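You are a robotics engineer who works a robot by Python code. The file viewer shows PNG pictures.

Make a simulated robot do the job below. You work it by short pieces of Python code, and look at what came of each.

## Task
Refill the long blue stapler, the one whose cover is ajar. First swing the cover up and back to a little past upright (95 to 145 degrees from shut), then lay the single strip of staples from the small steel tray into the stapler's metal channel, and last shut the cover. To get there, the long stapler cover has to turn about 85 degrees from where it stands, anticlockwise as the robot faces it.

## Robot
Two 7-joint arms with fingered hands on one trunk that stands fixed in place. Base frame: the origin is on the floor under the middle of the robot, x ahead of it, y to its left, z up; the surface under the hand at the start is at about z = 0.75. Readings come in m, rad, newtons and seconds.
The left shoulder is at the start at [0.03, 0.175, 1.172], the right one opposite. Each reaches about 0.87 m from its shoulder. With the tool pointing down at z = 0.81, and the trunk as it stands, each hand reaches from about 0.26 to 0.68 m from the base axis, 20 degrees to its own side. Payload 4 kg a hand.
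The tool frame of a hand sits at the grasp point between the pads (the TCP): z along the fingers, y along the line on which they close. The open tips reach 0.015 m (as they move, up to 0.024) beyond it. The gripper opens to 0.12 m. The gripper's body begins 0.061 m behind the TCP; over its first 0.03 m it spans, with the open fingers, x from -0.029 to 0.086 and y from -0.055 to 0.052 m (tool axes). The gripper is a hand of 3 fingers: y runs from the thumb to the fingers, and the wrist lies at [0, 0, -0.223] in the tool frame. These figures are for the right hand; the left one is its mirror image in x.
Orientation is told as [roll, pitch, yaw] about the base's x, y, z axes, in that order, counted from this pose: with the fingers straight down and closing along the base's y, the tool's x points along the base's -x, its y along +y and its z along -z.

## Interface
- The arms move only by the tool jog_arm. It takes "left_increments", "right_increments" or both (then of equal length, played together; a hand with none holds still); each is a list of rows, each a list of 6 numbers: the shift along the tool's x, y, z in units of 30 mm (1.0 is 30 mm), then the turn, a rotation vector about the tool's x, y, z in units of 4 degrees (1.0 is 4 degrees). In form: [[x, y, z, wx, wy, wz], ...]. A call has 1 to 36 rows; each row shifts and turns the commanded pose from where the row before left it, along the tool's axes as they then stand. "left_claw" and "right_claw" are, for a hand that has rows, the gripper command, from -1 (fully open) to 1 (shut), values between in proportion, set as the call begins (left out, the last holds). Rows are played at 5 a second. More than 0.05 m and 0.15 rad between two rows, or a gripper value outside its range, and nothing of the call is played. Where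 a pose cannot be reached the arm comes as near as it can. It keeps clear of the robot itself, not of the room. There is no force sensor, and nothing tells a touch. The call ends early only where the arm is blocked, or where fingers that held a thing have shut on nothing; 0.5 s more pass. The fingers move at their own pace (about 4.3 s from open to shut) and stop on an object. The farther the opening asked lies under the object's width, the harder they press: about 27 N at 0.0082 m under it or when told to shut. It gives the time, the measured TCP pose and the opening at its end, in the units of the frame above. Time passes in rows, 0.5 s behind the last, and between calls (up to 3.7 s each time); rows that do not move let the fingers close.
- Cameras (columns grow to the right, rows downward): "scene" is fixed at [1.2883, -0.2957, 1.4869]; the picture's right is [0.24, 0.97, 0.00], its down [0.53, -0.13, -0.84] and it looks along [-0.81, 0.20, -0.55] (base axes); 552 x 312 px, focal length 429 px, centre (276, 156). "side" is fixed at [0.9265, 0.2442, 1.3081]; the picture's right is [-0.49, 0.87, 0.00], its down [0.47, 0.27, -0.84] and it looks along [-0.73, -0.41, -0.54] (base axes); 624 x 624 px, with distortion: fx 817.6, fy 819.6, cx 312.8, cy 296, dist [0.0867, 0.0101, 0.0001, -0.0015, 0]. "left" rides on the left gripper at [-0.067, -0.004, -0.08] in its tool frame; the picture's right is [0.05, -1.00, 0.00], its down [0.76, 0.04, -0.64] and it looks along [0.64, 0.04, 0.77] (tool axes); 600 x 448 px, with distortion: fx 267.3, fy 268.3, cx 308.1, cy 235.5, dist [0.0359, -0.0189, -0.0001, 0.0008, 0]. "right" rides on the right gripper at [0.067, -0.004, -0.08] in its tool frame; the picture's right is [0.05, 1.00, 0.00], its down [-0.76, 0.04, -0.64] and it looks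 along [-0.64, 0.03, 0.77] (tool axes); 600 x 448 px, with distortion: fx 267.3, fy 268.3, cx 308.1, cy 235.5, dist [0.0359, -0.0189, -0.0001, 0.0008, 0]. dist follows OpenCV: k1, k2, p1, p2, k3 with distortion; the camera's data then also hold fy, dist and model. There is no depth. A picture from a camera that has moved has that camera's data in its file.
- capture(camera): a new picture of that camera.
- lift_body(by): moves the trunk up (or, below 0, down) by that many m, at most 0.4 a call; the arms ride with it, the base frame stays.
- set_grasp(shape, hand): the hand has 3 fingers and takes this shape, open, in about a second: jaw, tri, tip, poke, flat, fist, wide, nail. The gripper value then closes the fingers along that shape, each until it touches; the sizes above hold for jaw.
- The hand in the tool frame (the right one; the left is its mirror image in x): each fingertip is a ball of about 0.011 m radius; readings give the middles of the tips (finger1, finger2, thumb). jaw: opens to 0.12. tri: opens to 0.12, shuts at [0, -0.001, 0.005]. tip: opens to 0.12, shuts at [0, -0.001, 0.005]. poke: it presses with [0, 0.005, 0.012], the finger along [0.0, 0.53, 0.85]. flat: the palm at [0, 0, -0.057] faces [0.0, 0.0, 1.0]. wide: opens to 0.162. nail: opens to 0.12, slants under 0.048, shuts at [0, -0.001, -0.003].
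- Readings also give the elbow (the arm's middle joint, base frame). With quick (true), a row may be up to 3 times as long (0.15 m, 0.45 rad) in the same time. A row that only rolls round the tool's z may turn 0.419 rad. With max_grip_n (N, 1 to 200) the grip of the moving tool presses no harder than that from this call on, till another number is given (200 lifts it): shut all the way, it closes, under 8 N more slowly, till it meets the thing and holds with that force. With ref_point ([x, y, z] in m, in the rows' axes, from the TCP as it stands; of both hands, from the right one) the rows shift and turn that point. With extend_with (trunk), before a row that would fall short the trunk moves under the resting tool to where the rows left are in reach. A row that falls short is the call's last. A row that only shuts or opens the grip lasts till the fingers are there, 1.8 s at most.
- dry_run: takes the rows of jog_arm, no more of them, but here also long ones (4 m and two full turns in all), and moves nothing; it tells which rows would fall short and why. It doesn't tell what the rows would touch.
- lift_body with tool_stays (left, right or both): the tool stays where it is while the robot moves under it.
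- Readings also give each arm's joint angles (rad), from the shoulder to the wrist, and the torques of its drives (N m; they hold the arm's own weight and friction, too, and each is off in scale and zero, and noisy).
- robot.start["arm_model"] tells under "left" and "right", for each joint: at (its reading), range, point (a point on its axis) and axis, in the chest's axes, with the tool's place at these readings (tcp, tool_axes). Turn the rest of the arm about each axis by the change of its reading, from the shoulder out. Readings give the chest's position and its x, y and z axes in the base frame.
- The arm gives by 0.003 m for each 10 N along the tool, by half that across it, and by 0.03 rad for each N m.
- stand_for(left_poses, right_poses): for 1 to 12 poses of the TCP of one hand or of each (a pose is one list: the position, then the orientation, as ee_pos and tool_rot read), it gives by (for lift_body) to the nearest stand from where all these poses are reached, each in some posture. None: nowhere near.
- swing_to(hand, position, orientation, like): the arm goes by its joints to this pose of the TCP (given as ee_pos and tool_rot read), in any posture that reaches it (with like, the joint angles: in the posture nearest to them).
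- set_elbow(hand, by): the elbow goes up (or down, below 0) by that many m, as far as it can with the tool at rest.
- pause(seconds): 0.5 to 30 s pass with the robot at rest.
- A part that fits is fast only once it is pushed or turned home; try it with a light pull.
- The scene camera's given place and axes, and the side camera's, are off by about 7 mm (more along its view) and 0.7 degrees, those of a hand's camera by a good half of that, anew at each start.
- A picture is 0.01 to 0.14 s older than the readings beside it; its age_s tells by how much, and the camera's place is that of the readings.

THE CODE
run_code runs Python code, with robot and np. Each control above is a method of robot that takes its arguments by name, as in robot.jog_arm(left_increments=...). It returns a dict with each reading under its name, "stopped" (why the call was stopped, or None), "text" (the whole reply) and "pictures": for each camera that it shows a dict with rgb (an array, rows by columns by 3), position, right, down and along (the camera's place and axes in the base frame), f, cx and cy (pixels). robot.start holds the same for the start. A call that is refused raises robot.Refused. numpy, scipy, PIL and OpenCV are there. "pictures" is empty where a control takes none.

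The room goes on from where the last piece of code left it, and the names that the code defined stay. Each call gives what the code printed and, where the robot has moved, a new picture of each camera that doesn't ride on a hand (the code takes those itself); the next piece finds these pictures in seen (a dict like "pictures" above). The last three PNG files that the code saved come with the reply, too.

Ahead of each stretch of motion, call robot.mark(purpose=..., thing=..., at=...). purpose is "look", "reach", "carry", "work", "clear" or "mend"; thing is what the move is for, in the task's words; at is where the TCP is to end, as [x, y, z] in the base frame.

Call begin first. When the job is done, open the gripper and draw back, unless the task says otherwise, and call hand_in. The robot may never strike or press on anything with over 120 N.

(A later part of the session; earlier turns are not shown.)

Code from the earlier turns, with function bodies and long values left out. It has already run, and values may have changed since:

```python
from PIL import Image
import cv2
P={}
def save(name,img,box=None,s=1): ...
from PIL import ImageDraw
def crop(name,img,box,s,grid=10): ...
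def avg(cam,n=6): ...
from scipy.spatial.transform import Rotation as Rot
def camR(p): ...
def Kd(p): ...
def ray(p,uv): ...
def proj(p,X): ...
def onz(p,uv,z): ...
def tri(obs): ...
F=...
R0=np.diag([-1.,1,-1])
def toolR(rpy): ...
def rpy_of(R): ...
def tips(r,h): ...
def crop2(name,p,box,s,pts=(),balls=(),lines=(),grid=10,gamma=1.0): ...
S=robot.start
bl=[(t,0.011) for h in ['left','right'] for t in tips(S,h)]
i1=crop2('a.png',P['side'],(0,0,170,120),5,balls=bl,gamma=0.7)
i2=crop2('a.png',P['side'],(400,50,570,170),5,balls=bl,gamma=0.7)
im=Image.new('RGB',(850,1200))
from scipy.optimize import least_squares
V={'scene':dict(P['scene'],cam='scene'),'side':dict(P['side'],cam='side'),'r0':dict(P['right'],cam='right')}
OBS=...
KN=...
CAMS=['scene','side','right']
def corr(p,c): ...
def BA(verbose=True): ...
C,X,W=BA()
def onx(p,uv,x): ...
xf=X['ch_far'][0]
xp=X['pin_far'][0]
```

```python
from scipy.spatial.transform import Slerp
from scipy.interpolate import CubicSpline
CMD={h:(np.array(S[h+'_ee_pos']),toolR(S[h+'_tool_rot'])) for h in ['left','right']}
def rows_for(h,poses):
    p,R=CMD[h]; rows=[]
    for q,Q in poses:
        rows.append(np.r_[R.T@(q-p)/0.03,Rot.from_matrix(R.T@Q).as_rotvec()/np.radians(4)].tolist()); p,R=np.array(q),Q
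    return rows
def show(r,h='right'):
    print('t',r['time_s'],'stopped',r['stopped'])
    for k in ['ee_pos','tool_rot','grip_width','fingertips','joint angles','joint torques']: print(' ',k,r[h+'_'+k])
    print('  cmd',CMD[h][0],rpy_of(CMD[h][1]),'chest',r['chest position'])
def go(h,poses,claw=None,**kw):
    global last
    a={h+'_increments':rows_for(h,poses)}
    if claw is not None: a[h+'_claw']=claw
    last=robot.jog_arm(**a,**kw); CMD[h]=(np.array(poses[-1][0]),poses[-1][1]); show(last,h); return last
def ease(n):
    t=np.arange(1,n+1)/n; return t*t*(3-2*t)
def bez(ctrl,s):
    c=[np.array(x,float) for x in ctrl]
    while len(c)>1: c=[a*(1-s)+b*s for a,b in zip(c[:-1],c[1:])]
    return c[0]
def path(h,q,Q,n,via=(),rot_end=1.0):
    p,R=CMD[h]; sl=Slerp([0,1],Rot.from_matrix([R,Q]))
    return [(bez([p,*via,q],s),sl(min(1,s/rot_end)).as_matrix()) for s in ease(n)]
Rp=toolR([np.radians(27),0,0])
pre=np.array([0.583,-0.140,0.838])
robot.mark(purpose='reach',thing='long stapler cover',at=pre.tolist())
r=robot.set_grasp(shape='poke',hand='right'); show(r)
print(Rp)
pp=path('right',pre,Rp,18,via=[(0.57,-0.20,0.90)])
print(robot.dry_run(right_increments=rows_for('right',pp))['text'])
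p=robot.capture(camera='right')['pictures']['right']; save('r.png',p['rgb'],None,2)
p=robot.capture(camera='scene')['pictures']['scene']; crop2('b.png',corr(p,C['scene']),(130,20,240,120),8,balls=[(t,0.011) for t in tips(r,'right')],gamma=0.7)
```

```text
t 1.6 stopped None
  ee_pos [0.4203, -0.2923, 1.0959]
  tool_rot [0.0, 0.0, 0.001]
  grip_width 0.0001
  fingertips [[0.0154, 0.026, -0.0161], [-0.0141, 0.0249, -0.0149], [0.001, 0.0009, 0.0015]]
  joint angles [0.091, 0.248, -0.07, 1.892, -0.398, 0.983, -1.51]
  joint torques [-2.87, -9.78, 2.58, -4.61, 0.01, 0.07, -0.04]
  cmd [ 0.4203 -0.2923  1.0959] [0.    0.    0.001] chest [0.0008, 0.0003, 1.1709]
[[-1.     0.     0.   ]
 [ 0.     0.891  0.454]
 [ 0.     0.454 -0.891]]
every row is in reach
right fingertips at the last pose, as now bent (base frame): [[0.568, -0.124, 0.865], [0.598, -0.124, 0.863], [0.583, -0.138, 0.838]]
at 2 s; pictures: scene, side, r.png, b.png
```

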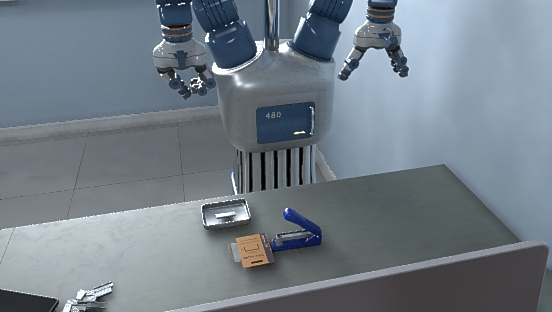

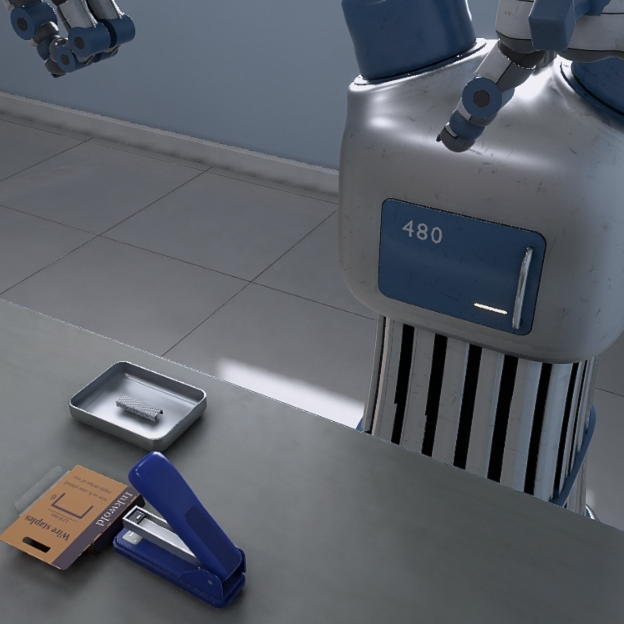

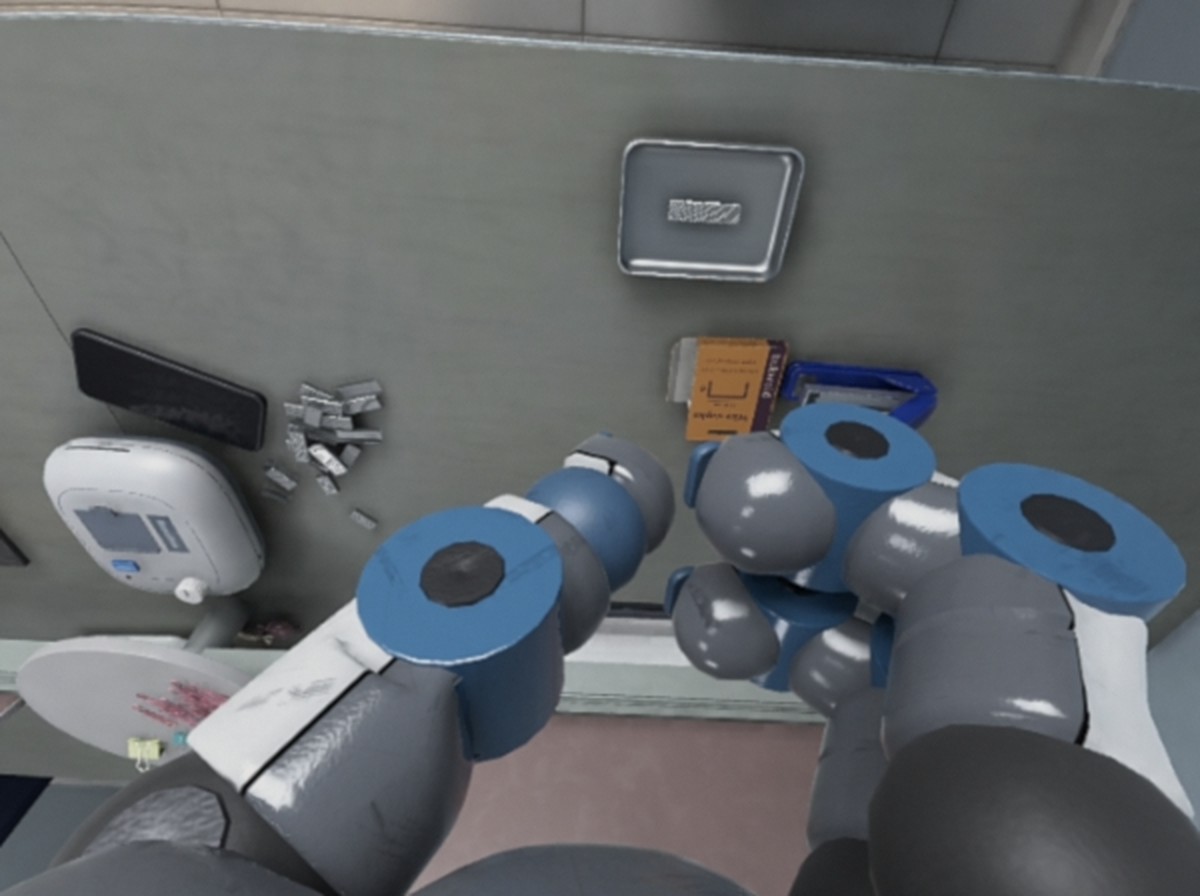

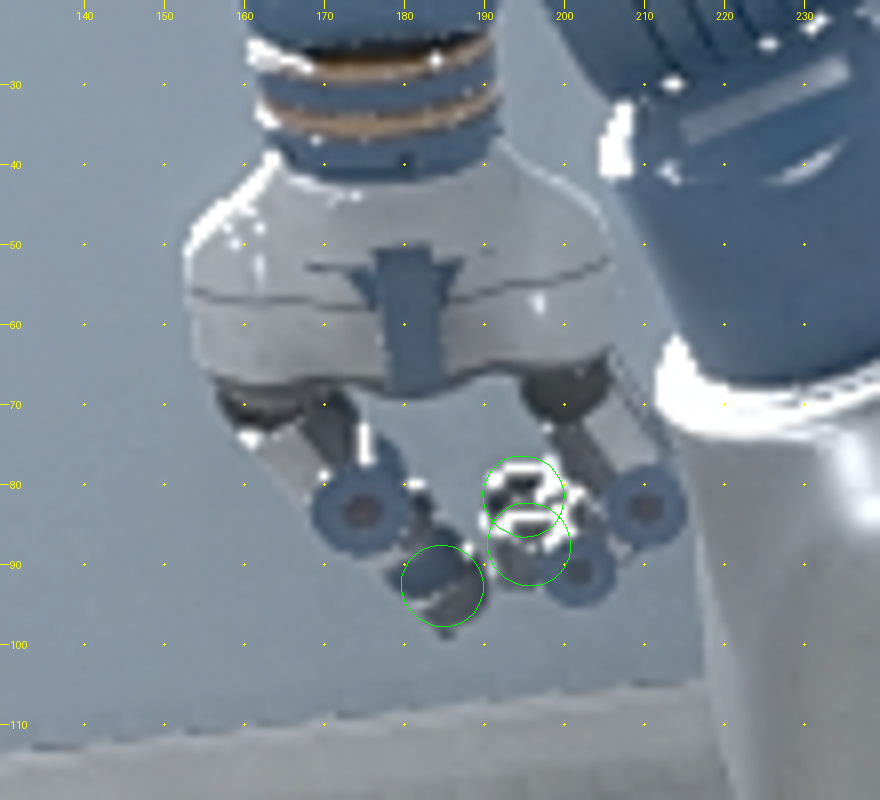

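```python
rng=np.random.default_rng(0)
def sph(c,r,n=150):
    v=rng.normal(size=(n,3)); return np.array(c)+r*v/np.linalg.norm(v,axis=1)[:,None]
def cyl(c,r,hw):
    return np.array([[c[0]+x,c[1]+r*np.cos(t),c[2]+r*np.sin(t)] for x in np.linspace(-hw,hw,7) for t in np.linspace(0,6.28,24)])
parts={'tmid':np.r_[cyl((0,-0.021,-0.027),0.013,0.014),sph((0,-0.03,-0.043),0.014),sph((0,-0.04,-0.06),0.015)],
'fing':np.concatenate([np.r_[sph((x,0.026,-0.016),0.011),sph((x,0.016,-0.011),0.005),cyl((x,0.038,-0.011),0.0105,0.012),cyl((x,0.058,-0.03),0.013,0.014)] for x in (.015,-.015)])}
H=np.array([0.583,-0.030,0.7765])
def um(a): a=np.radians(a); return np.array([0,-np.cos(a),np.sin(a)]),np.array([0,np.sin(a),np.cos(a)])
def clear(R,a,rr=0.091):
    u,m=um(a); t=H+rr*u-0.011*m; out={}
    for k,q in parts.items():
        w=t+q@R.T-H; l=np.c_[w[:,0],w@u-0.052,w@m-0.008]; d=np.abs(l)-[0.013,0.052,0.008]
        out[k]=round(1000*(np.linalg.norm(np.maximum(d,0),axis=1)+np.minimum(d.max(1),0)).min(),1)
    out['zmin']=round(min((t+q@R.T)[:,2].min() for q in parts.values()),3)
    return out
def ori(lean,pitch,yaw): return Rot.from_euler('XYZ',[lean,pitch,yaw],degrees=True).as_matrix()@R0
for lean in (50,60,70):
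  for pitch in (0,-20,-40):
    print(lean,pitch,[(yaw,*[float(v) for v in clear(ori(lean,pitch,yaw),40).values()]) for yaw in (-90,-100,-110,-125)])
```

```text
50 0 [(-90, 3.2, -2.0, 0.806), (-100, 2.5, 0.4, 0.801), (-110, 1.3, 2.6, 0.797), (-125, 1.0, 6.8, 0.792)]
50 -20 [(-90, 4.2, -2.1, 0.814), (-100, 1.9, -0.6, 0.809), (-110, 0.9, 1.1, 0.803), (-125, -1.5, 5.2, 0.796)]
50 -40 [(-90, 7.5, 0.8, 0.812), (-100, 5.5, 2.4, 0.814), (-110, 3.3, 3.8, 0.808), (-125, -0.3, 7.4, 0.8)]
60 0 [(-90, 5.1, -1.0, 0.803), (-100, 4.8, 0.5, 0.798), (-110, 3.8, 3.5, 0.793), (-125, 3.5, 8.2, 0.783)]
60 -20 [(-90, 4.6, 0.2, 0.81), (-100, 3.4, 0.9, 0.804), (-110, 1.7, 3.2, 0.798), (-125, 1.0, 7.8, 0.789)]
60 -40 [(-90, 7.5, 3.2, 0.812), (-100, 5.5, 4.5, 0.808), (-110, 3.3, 6.6, 0.802), (-125, 0.2, 10.4, 0.793)]
70 0 [(-90, 7.3, -0.3, 0.801), (-100, 6.8, 2.3, 0.795), (-110, 5.9, 4.9, 0.786), (-125, 5.8, 9.8, 0.775)]
70 -20 [(-90, 5.9, 2.4, 0.806), (-100, 4.5, 3.7, 0.799), (-110, 3.6, 6.1, 0.792), (-125, 2.9, 10.4, 0.779)]
70 -40 [(-90, 7.5, 5.4, 0.809), (-100, 5.5, 7.2, 0.803), (-110, 3.6, 9.5, 0.796), (-125, 1.6, 13.3, 0.782)]
at 2 s; pictures: none, as the robot has not moved
```

```python
r=robot.set_grasp(shape='nail',hand='right'); show(r); last=r
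p=robot.capture(camera='right')['pictures']['right']; save('r.png',p['rgb'],None,2)
p=robot.capture(camera='scene')['pictures']['scene']; crop2('b.png',corr(p,C['scene']),(130,20,240,120),8,balls=[(t,0.011) for t in tips(r,'right')],gamma=0.7)
```

```text
t 2.5 stopped None
  ee_pos [0.4203, -0.2922, 1.0958]
  tool_rot [0.0, 0.0, 0.001]
  grip_width 0.1178
  fingertips [[0.0148, 0.067, 0.0051], [-0.0147, 0.0662, 0.0051], [-0.0001, -0.0664, 0.0063]]
  joint angles [0.091, 0.248, -0.07, 1.892, -0.398, 0.983, -1.51]
  joint torques [-2.99, -9.84, 2.51, -4.63, -0.07, 0.12, -0.04]
  cmd [ 0.4203 -0.2923  1.0959] [0.    0.    0.001] chest [0.0008, 0.0003, 1.1709]
at 2 s; pictures: scene, side, r.png, b.png
```

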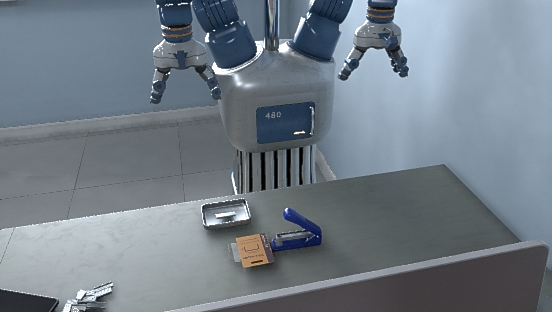

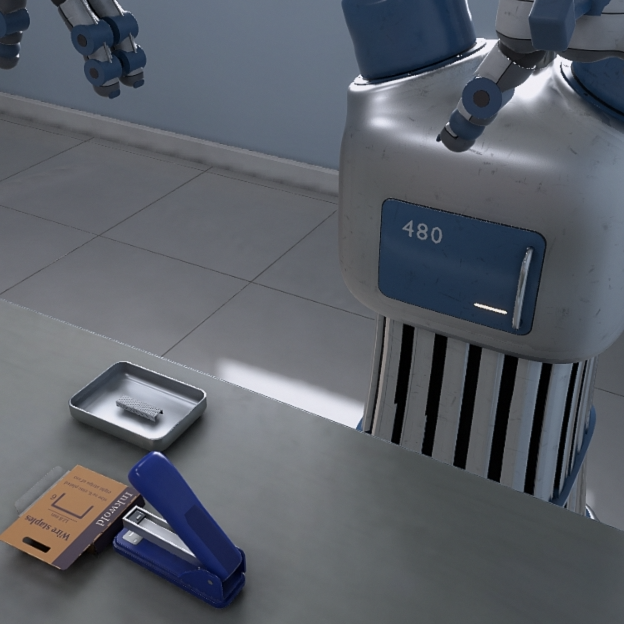

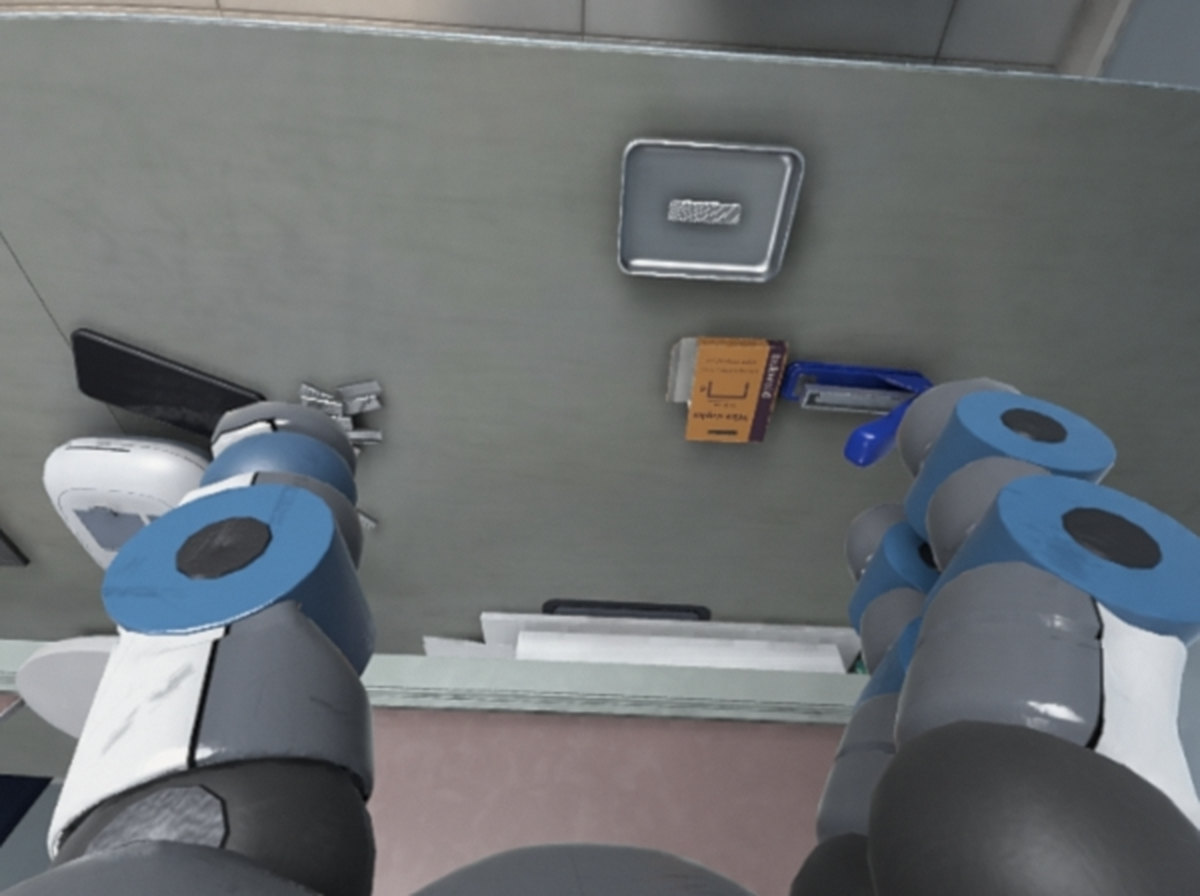

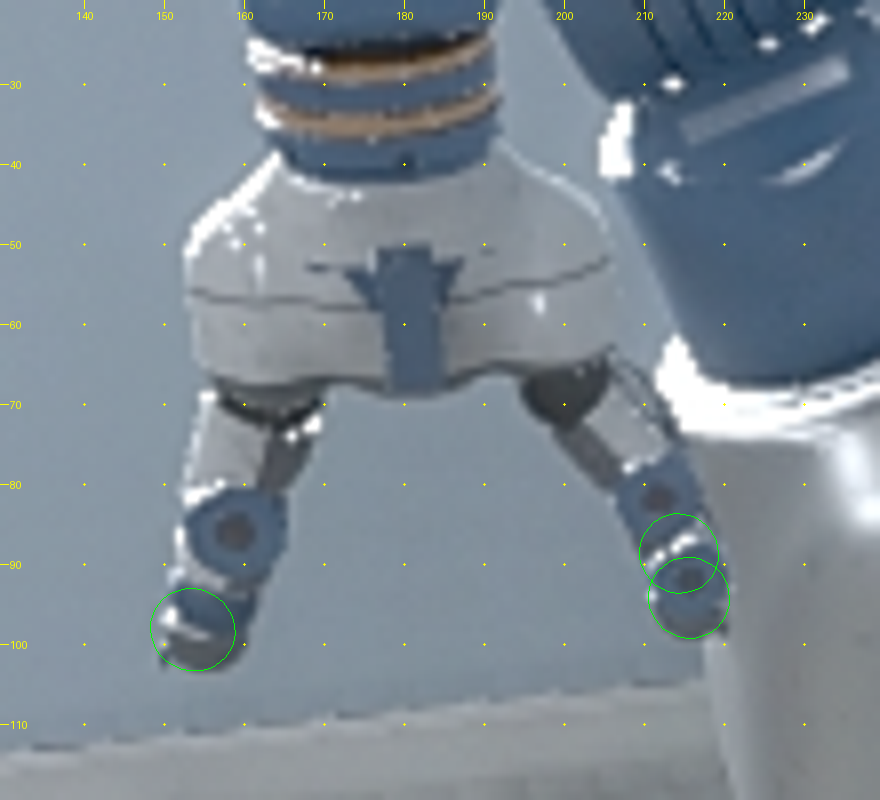

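```python
Rp=ori(45,0,0)
th=np.array([0,-0.039,0.008])
pre=np.array([0.583,-0.140,0.836])-Rp@th
robot.mark(purpose='reach',thing='long stapler cover',at=pre.tolist())
pp=path('right',pre,Rp,16,via=[(0.56,-0.20,0.92)])
d=robot.dry_run(right_increments=rows_for('right',pp))['text']; print(d)
if d.startswith('every row'):
    go('right',pp,claw=0.0)
    V['r1']=dict(avg('right'),cam='right'); V['side1']=dict(avg('side',2),cam='side'); V['scene1']=dict(avg('scene',2),cam='scene')
    ST={'r1':last}
    bl=[(t,0.011) for t in tips(last,'right')]
    crop2('a.png',corr(V['r1'],C['right']),(0,0,600,448),2.5,pts=X.values(),balls=bl,gamma=0.8,grid=50)
    crop2('b.png',corr(V['side1'],C['side']),(0,300,280,624),4,balls=bl,gamma=0.7,grid=20)
    crop2('c.png',corr(V['scene1'],C['scene']),(190,140,340,280),7,balls=bl,gamma=0.7)
```

```text
every row is in reach
right fingertips at the last pose, as now bent (base frame): [[0.568, -0.067, 0.913], [0.598, -0.067, 0.913], [0.583, -0.16, 0.819]]
t 6.0 stopped None
  ee_pos [0.585, -0.1197, 0.8698]
  tool_rot [0.783, -0.004, 0.003]
  grip_width 0.0607
  fingertips [[0.0151, 0.0397, 0.0006], [-0.0149, 0.04, 0.0012], [-0.0005, -0.0413, -0.0002]]
  joint angles [0.429, 1.236, 0.344, 1.124, 0.11, 0.935, -1.937]
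  joint torques [-5.89, -17.24, 4.8, -2.63, 0.57, 0.3, -0.02]
  cmd [ 0.583  -0.1181  0.8692] [0.7854 0.     0.    ] chest [0.0009, 0.0003, 1.1709]
right 4.850021356533902
side 0.39933508999013806
scene 0.4097077062430323
at 6 s; pictures: scene, side, a.png, b.png, c.png
```

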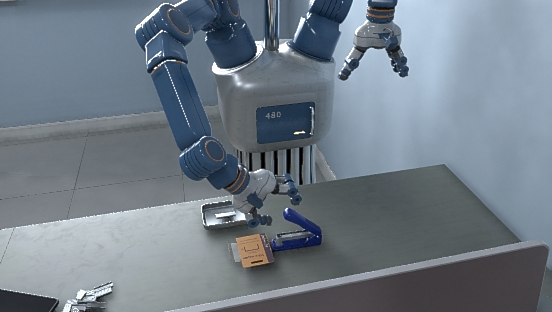

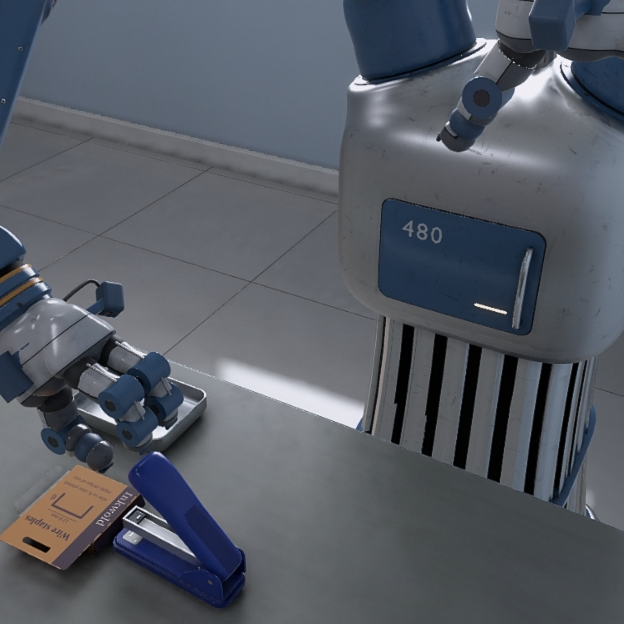

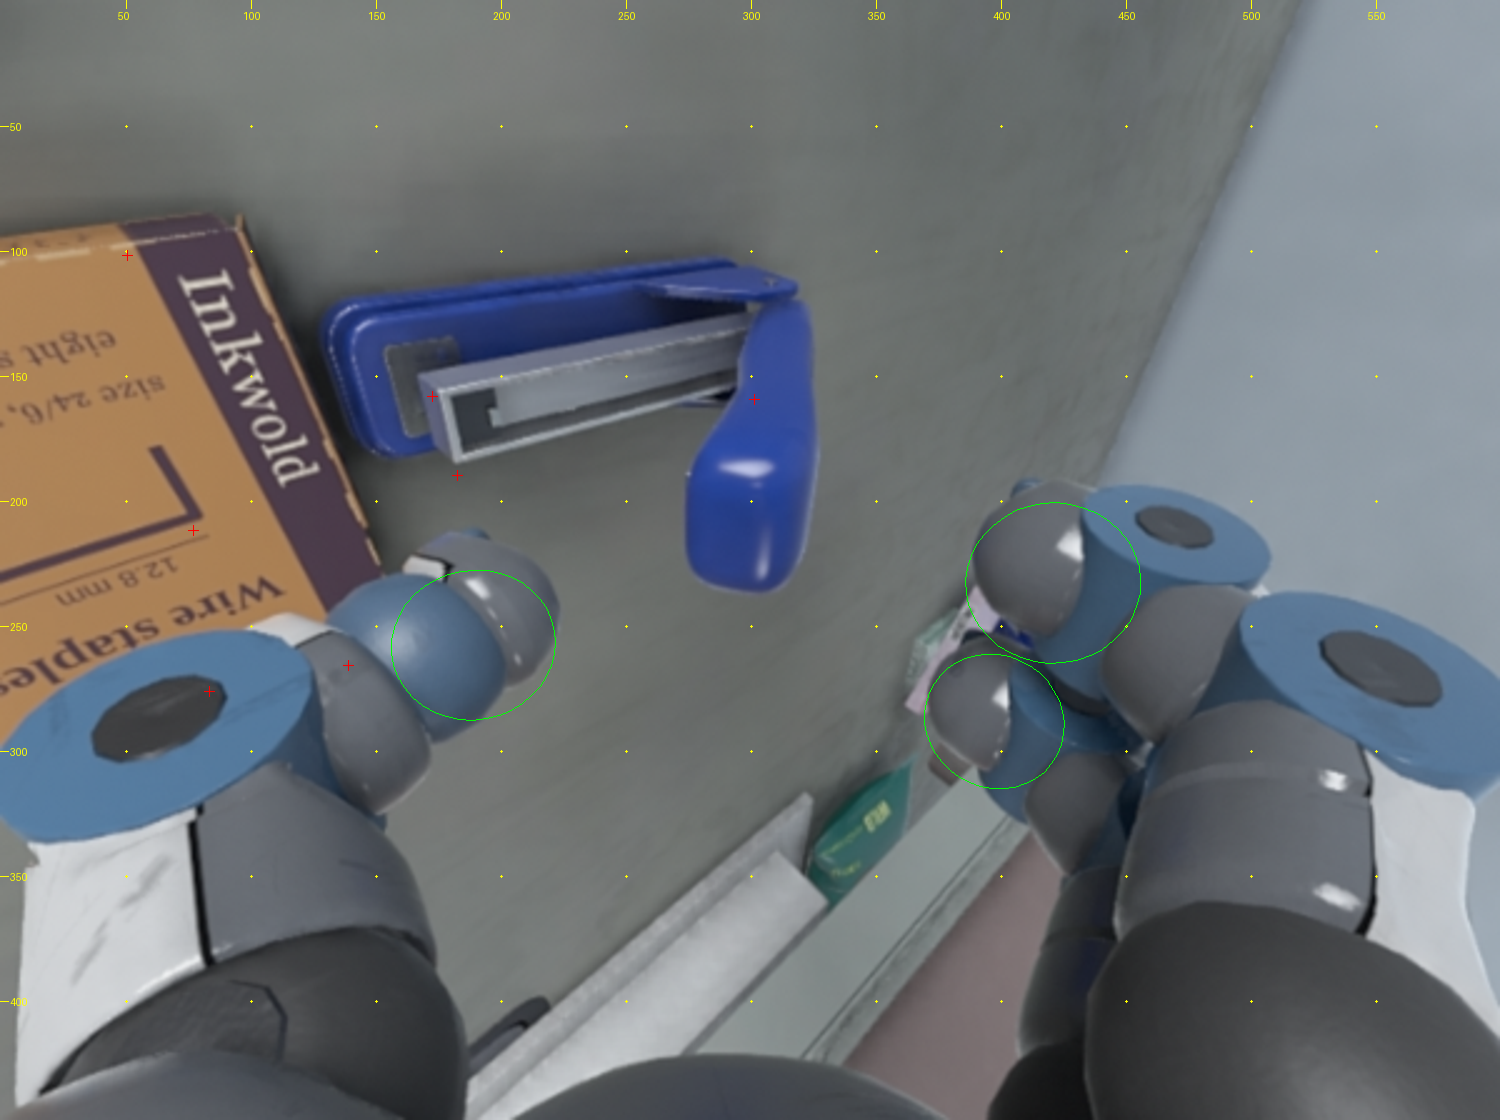

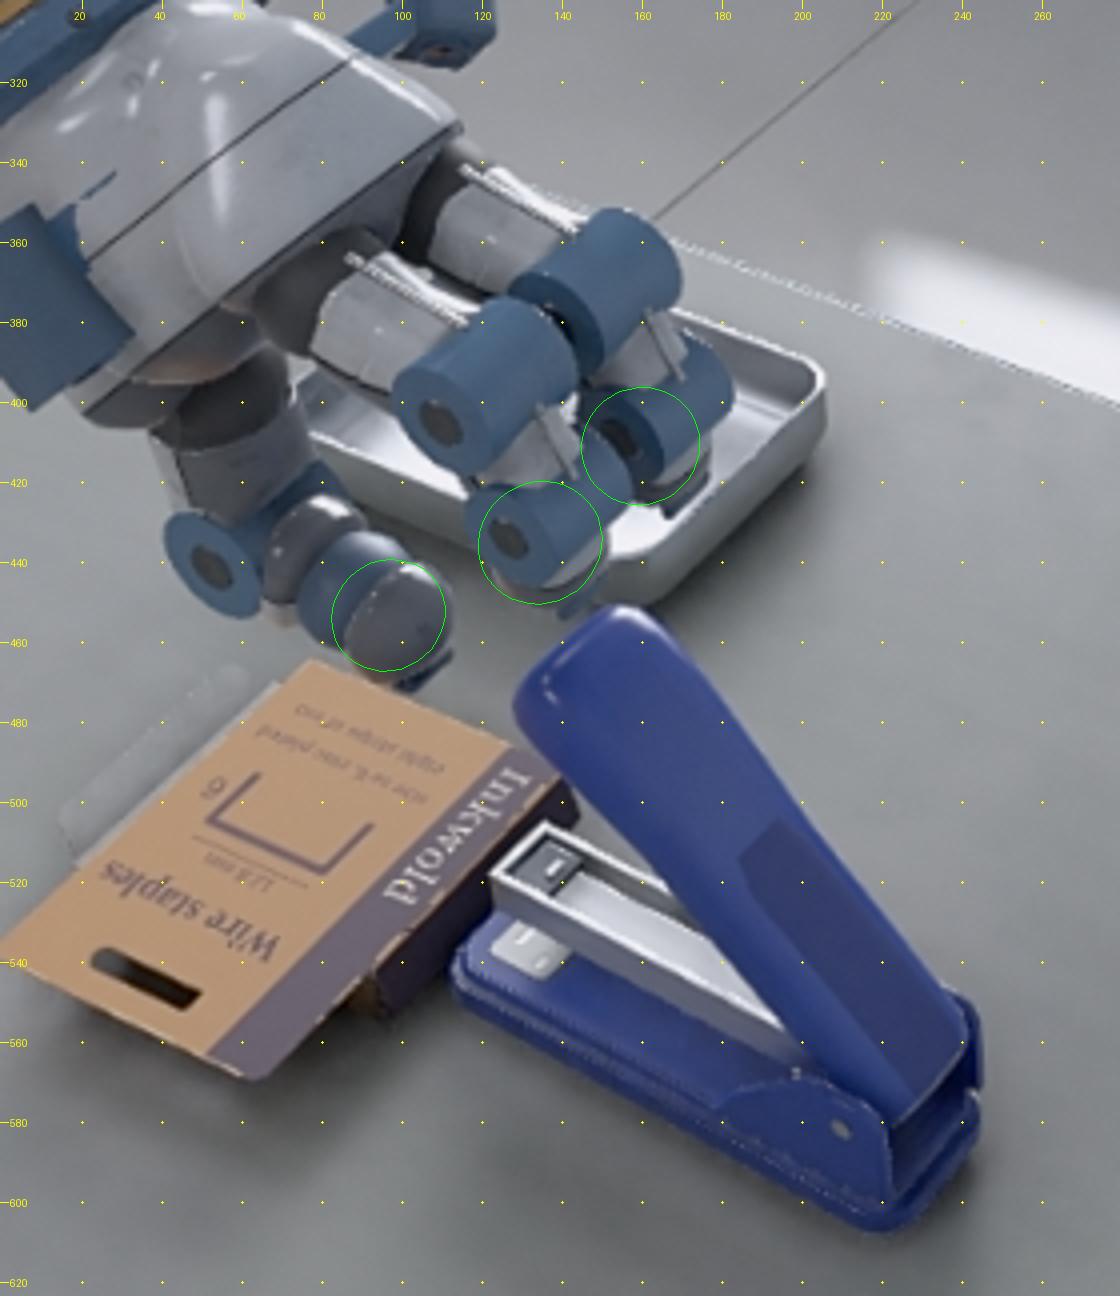

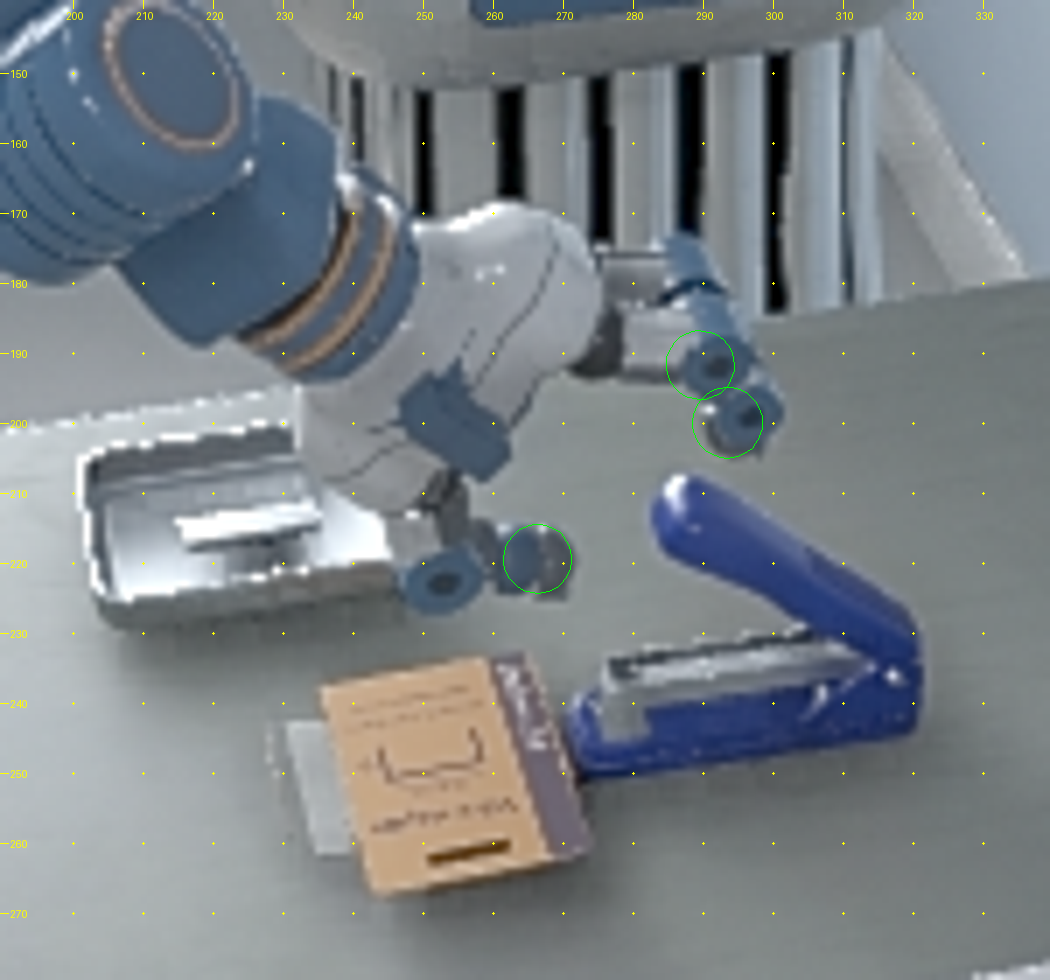

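```python
crop2('a.png',V['r1'],(120,90,340,245),6,gamma=0.8,grid=10)
crop2('b.png',V['r1'],(20,70,160,230),6,gamma=0.8,grid=10)
print(V['r1']['position'],robot.capture(camera='right')['text'])
```

```text
[ 0.5166 -0.1763  0.9225] taken
at 6 s; pictures: a.png, b.png
```

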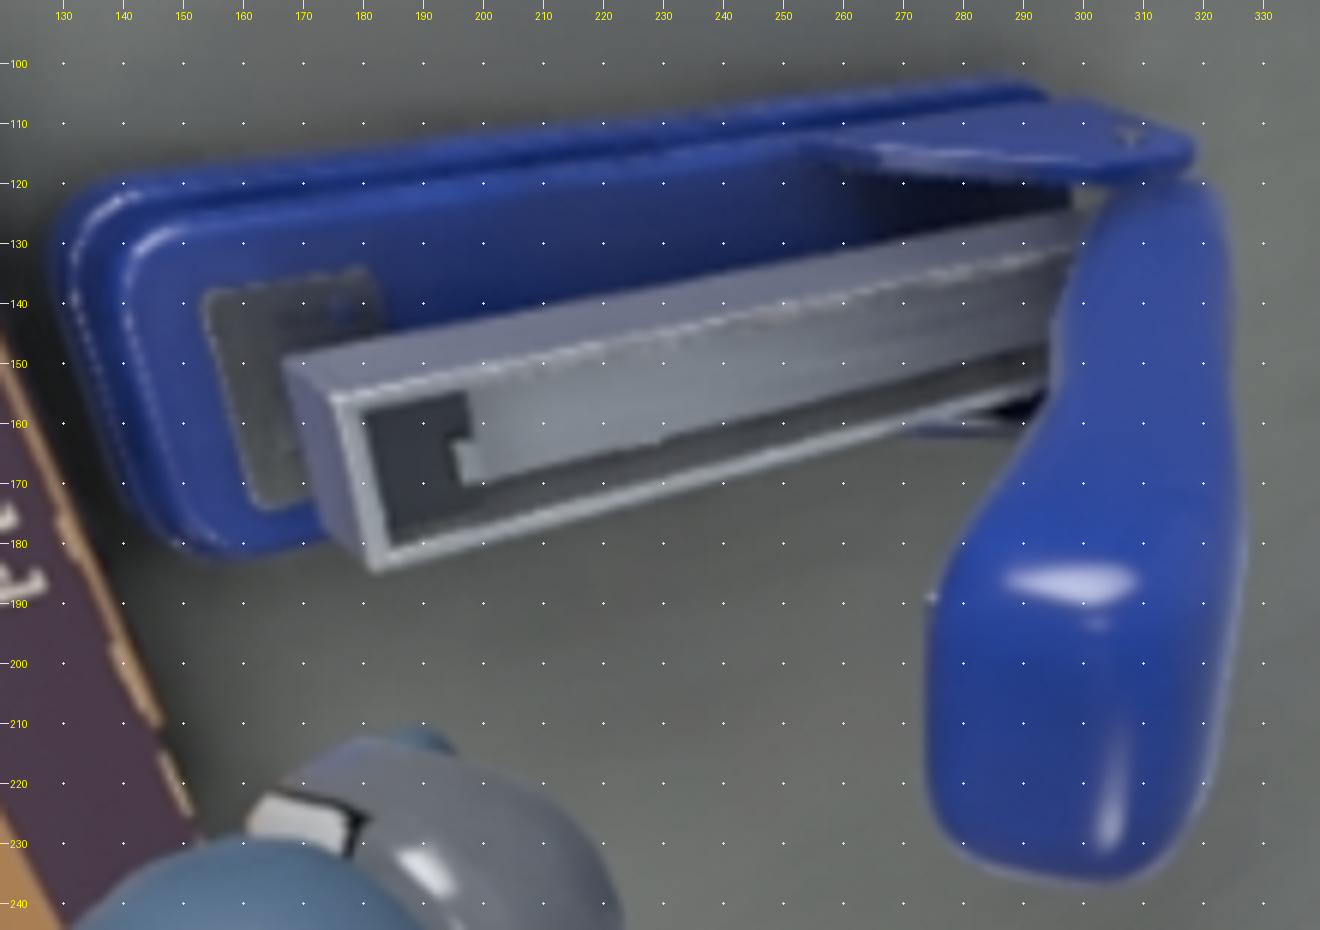

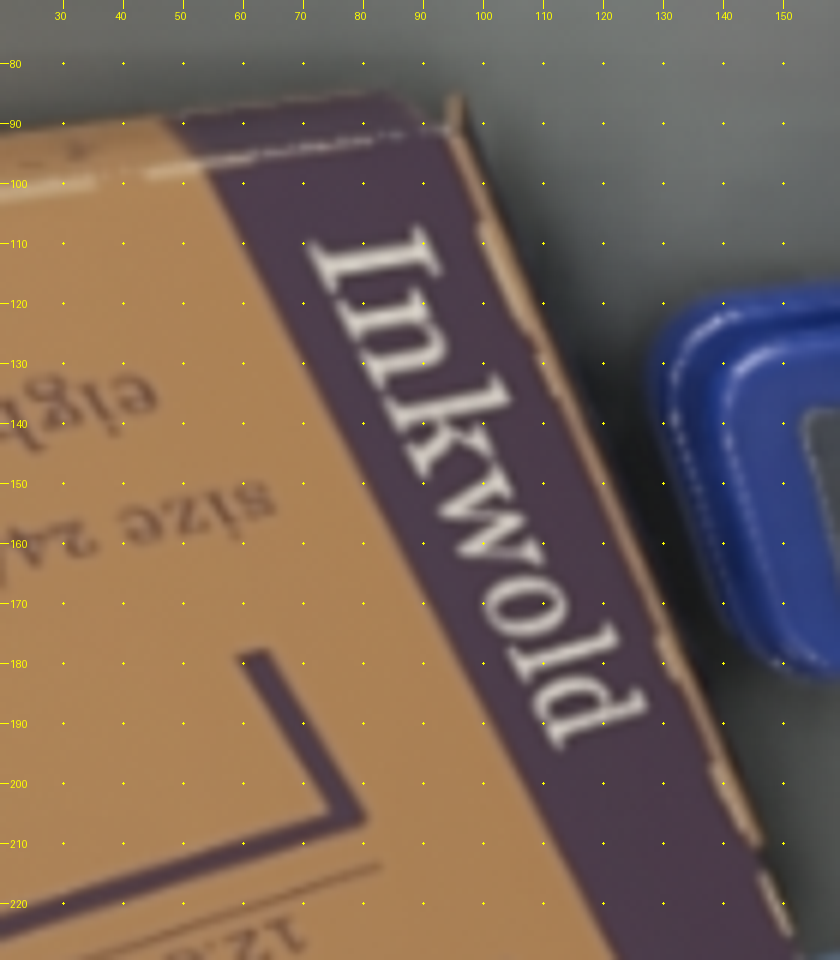

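```python
rr=robot.capture(camera='right'); print({k:v for k,v in rr.items() if k!='pictures'})
OBS['ch_far']['r1']=(181.3,184.8); OBS['ch_near']['r1']=(174.6,155); OBS['B2']['r1']=(53.3,96.5); OBS['U2']['r1']=(77.5,205.3)
OBS['U3']=dict(side=(92,505.7),r1=(61.3,178),r0=(373.3,191))
OBS['ch_near']['r0']=(402,193.3)
OBS['anv']=dict(side=(122,536.5),r1=(162,174))
KN=KN[:6]
C,X,W=BA()
xc=(X['ch_far'][0]+X['ch_near'][0])/2
print('pin near',onx(W['r1'],(308,112.5),xc-0.018),'pin far',onx(W['side'],(209.7,581.7),xc+0.018))
print('cov tip',tri([(W['side'],(143,463)),(W['scene'],(285,212)),(W['r0'],(429,224)),(W['r1'],(298,210))]))
print('cover lower front',onx(W['r1'],(273.5,208),xc),onx(W['r1'],(295,145),xc-0.012))
bl=[(t,0.011) for t in tips(last,'right')]
print(tips(last,'right'))
```

```text
{'stopped': None, 'text': 'taken', 'taken': ''}
11.148559049438811 {'scene': array([-0.0002, -0.0007, -0.0176, -0.0037, -0.0036, -0.0001]), 'side': array([-0.0026,  0.0015, -0.0049, -0.0012,  0.0044, -0.0007]), 'right': array([ 0.0015, -0.0036,  0.0012,  0.0114, -0.0027, -0.0037])}
ch_far [ 0.5906 -0.1271  0.7825] {'side': [-0.2, 0.1], 'scene': [-0.1, -0.3], 'r0': [-0.1, -0.5], 'r1': [0.1, -0.0]}
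ch_near [ 0.5741 -0.1263  0.7822] {'side': [-0.1, 0.0], 'scene': [-0.4, 0.3], 'r0': [1.3, 0.9], 'r1': [-0.1, -0.2]}
pin_far [ 0.6025 -0.0302  0.7753] {'side': [0.0, -0.1], 'scene': [0.2, 0.5]}
slot [ 0.6334 -0.1839  0.7632] {'side': [-0.1, -0.0], 'scene': [0.2, -0.1], 'r0': [0.1, -0.2]}
B1 [ 0.5477 -0.2194  0.7635] {'side': [0.1, -0.0], 'scene': [-0.2, 0.1], 'r0': [0.1, 0.1]}
B2 [ 0.5473 -0.1606  0.7635] {'side': [0.2, -0.0], 'scene': [-0.4, 0.2], 'r0': [-0.0, 0.3], 'r1': [0.0, -0.0]}
B3 [ 0.6423 -0.1586  0.764 ] {'side': [-0.1, 0.1], 'scene': [0.4, -0.4], 'r0': [-0.3, -0.1]}
U1 [ 0.5957 -0.2033  0.764 ] {'side': [-0.1, 0.1], 'scene': [0.0, -0.2], 'r0': [0.0, -0.1]}
U2 [ 0.5951 -0.1716  0.7636] {'side': [0.3, 0.0], 'scene': [0.4, -0.2], 'r0': [-0.5, -0.1], 'r1': [-0.0, 0.1]}
S_fm [ 0.4559 -0.2547  0.7569] {'side': [-0.1, 0.0], 'r0': [0.1, -0.0]}
S_fp [ 0.4564 -0.2041  0.7571] {'side': [0.5, -0.0], 'r0': [-0.6, 0.3]}
S_np [ 0.4436 -0.2043  0.7576] {'side': [-0.1, -0.1], 'r0': [0.2, -0.1], 'scene': [0.0, 0.4]}
U3 [ 0.5802 -0.1718  0.7638] {'side': [0.3, 0.0], 'r1': [-0.0, 0.2], 'r0': [0.0, -0.4]}
anv [ 0.5923 -0.1288  0.7608] {'side': [-0.3, 0.0], 'r1': [0.1, -0.2]}
[[-0.2, -0.1], [-0.0, 0.2], [0.0, 0.1], [-0.0, -0.6], [0.0, -0.0], [-0.4, 0.4]]
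pin near [ 0.5643 -0.04    0.7906] pin far [ 0.6003 -0.032   0.7716]
cov tip (array([ 0.5826, -0.1035,  0.8496]), [array([-0.9, -1.2]), array([0.5, 0.2]), array([ 0.2, -0.6]), array([-0.8,  1. ])])
cover lower front [ 0.5823 -0.1105  0.8414] [ 0.5703 -0.0737  0.8151]
[[ 0.5697 -0.0912  0.8973]
 [ 0.5997 -0.0905  0.8972]
 [ 0.5857 -0.1491  0.8408]]
at 6 s; pictures: none, as the robot has not moved
```

```python
H=np.array([0.583,-0.0305,0.7745]); th=np.array([0,-0.0395,0.0025])
def arc_open(a,rad=0.089):
    R=ori(np.interp(a,[30,118],[45,15]),0,0)
    return H+rad*um(a)[0]-R@th,R
robot.mark(purpose='reach',thing='long stapler cover',at=arc_open(31)[0].tolist())
p0=CMD['right'][0]; p1=arc_open(31)[0]
pp=[(bez([p0,p0+[0,0.012,-0.018],p1+[0,-0.010,-0.008],p1],s),Rp) for s in (0.08,0.28,0.52,0.78,1.0)]
robot.mark(purpose='work',thing='long stapler cover',at=arc_open(118)[0].tolist())
pp+=[arc_open(a) for a in (34,37,41,46,51,56,60,62)]
go('right',pp)
def look(tag,n=4):
    V['r'+tag]=dict(avg('right',n),cam='right'); V['side'+tag]=dict(avg('side',2),cam='side'); V['scene'+tag]=dict(avg('scene',2),cam='scene'); ST['r'+tag]=last
    for k in ('r','side','scene'): W[k+tag]=corr(V[k+tag],C[V[k+tag]['cam']])
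look('2')
mk=[X[k] for k in ('ch_far','ch_near','pin_far','anv')]
crop2('a.png',W['r2'],(0,0,600,448),2,pts=mk,gamma=0.8,grid=50)
crop2('b.png',W['side2'],(40,300,320,624),3.5,pts=mk,gamma=0.7,grid=20)
```

```text
t 9.0 stopped None
  ee_pos [0.5836, -0.0398, 0.8772]
  tool_rot [0.593, 0.002, 0.0]
  grip_width 0.0606
  fingertips [[0.0151, 0.0397, 0.0006], [-0.0149, 0.04, 0.0012], [-0.0005, -0.0413, -0.0002]]
  joint angles [0.176, 1.183, 0.225, 1.23, 0.049, 0.759, -1.691]
  joint torques [-5.54, -16.61, 4.41, -3.55, 0.39, 0.23, -0.02]
  cmd [ 0.583  -0.041   0.8773] [0.595 0.    0.   ] chest [0.001, 0.0005, 1.1709]
right 4.551052025791826
side 0.39942797364672367
scene 0.4092393239811718
at 9 s; pictures: scene, side, a.png, b.png
```

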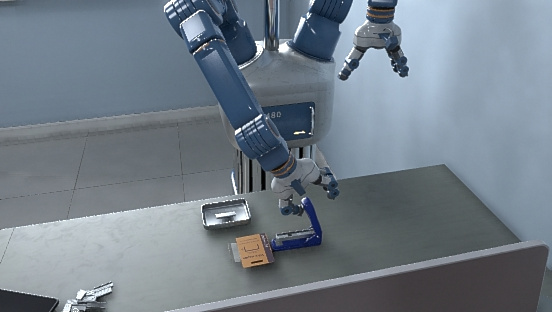

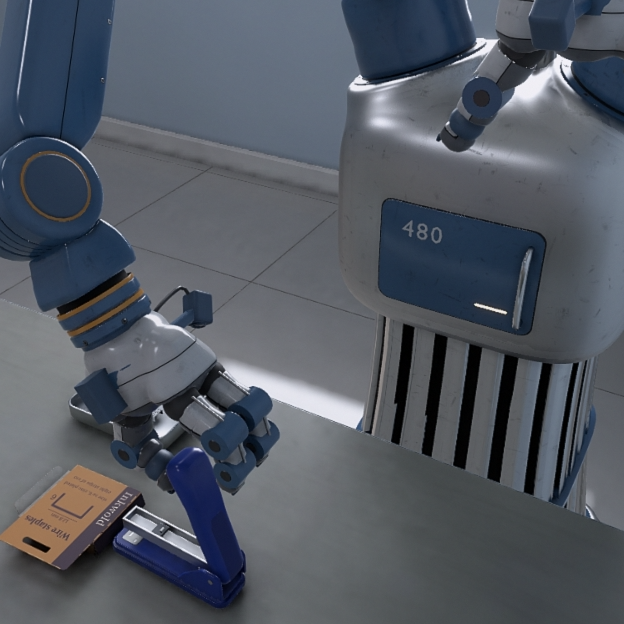

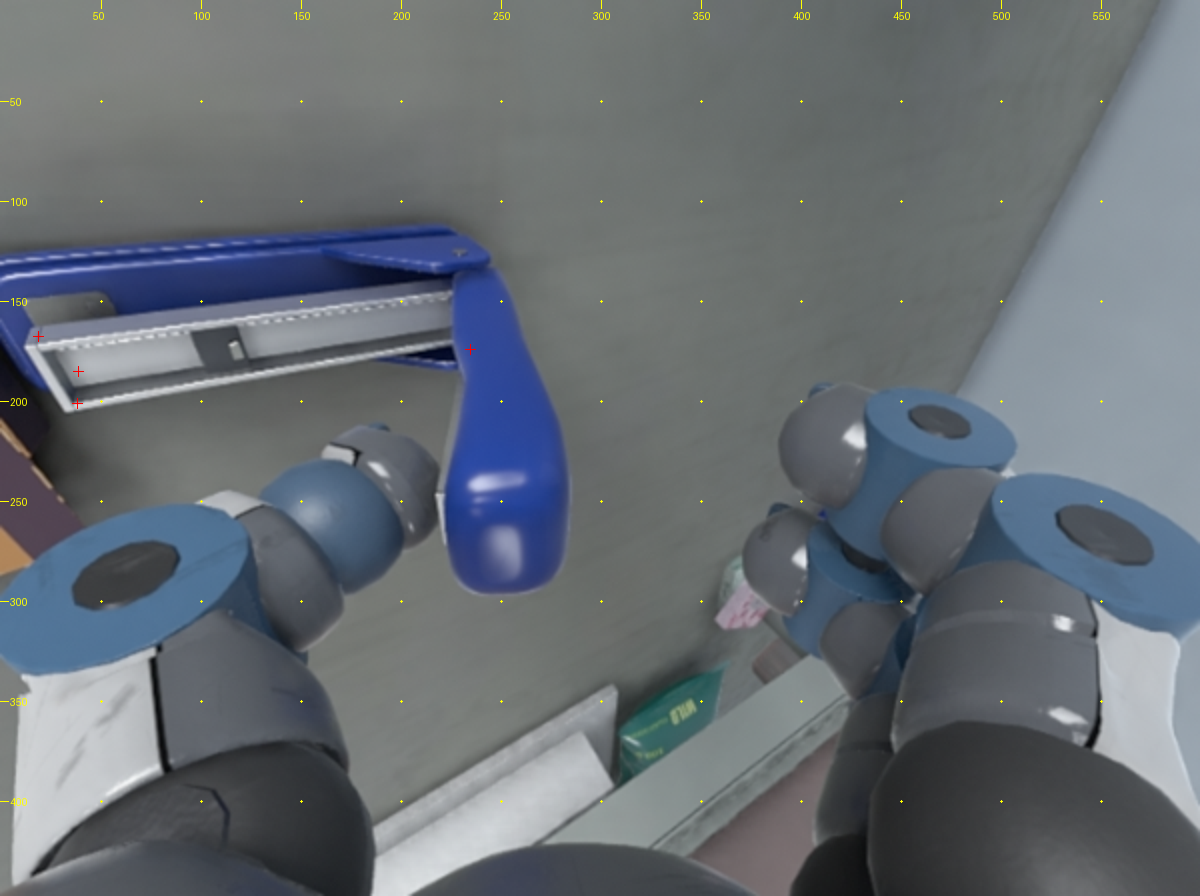

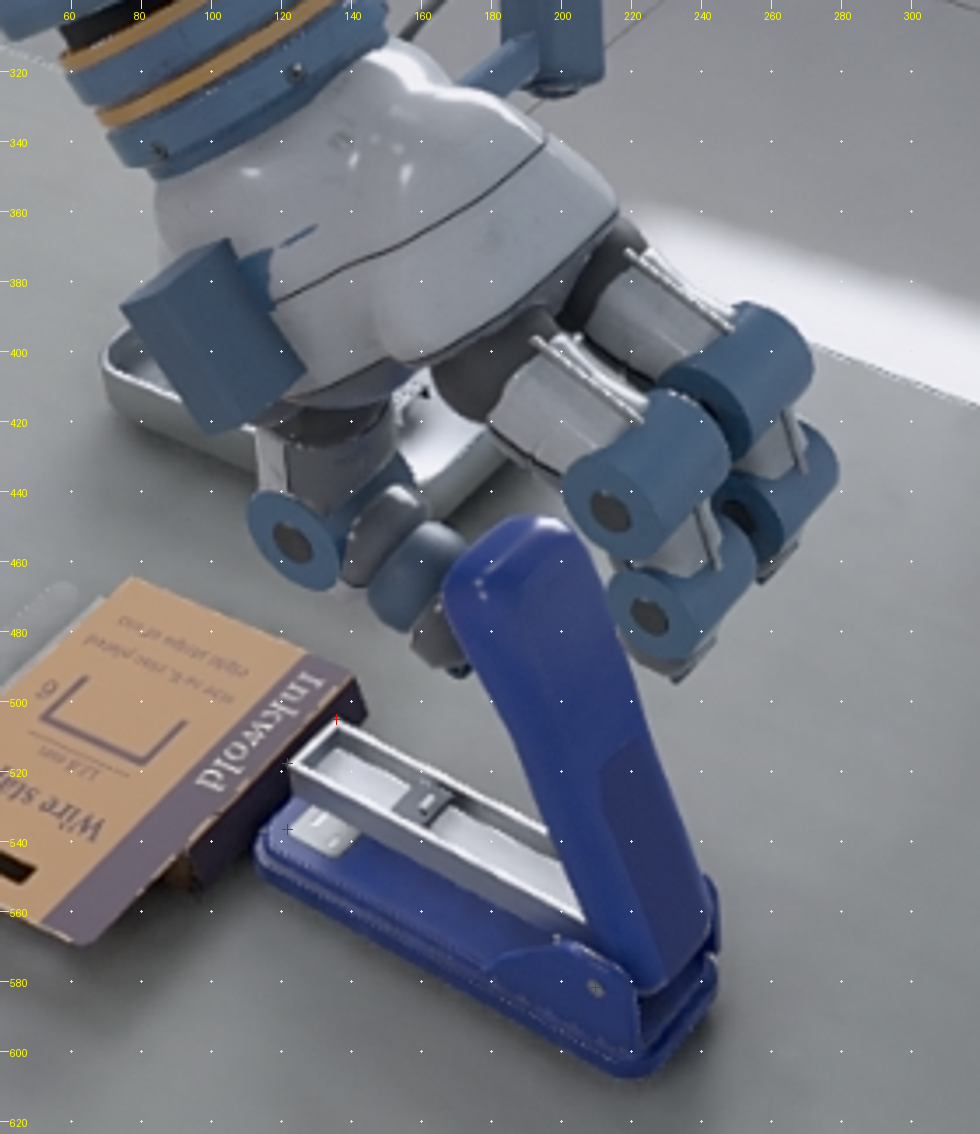

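```python
robot.mark(purpose='work',thing='long stapler cover',at=arc_open(117)[0].tolist())
go('right',[arc_open(62+55*s) for s in ease(11)])
look('3')
crop2('a.png',W['r3'],(0,0,600,448),2,pts=mk,gamma=0.8,grid=50)
crop2('b.png',W['side3'],(90,420,350,624),4.5,pts=mk,gamma=0.7,grid=20)
crop2('c.png',W['scene3'],(250,160,380,270),8,pts=mk,lines=[[H+[0.012,0,0],H+[0.012,0,0]+0.104*um(a)[0]] for a in (115,125,135)],gamma=0.7)
```

```text
t 11.6 stopped None
  ee_pos [0.5836, 0.0482, 0.8667]
  tool_rot [0.27, 0.002, 0.001]
  grip_width 0.0606
  fingertips [[0.0151, 0.0397, 0.0006], [-0.0149, 0.04, 0.0012], [-0.0005, -0.0413, -0.0002]]
  joint angles [-0.232, 1.288, -0.026, 1.096, -0.075, 0.778, -1.292]
  joint torques [-5.6, -18.23, 2.54, -4.12, 0.19, -0.08, -0.06]
  cmd [0.583  0.0473 0.8667] [0.2677 0.     0.    ] chest [0.0009, 0.0003, 1.1709]
right 4.784261902558747
side 0.39921138779311854
scene 0.4100522188158058
at 12 s; pictures: scene, side, a.png, b.png, c.png
```

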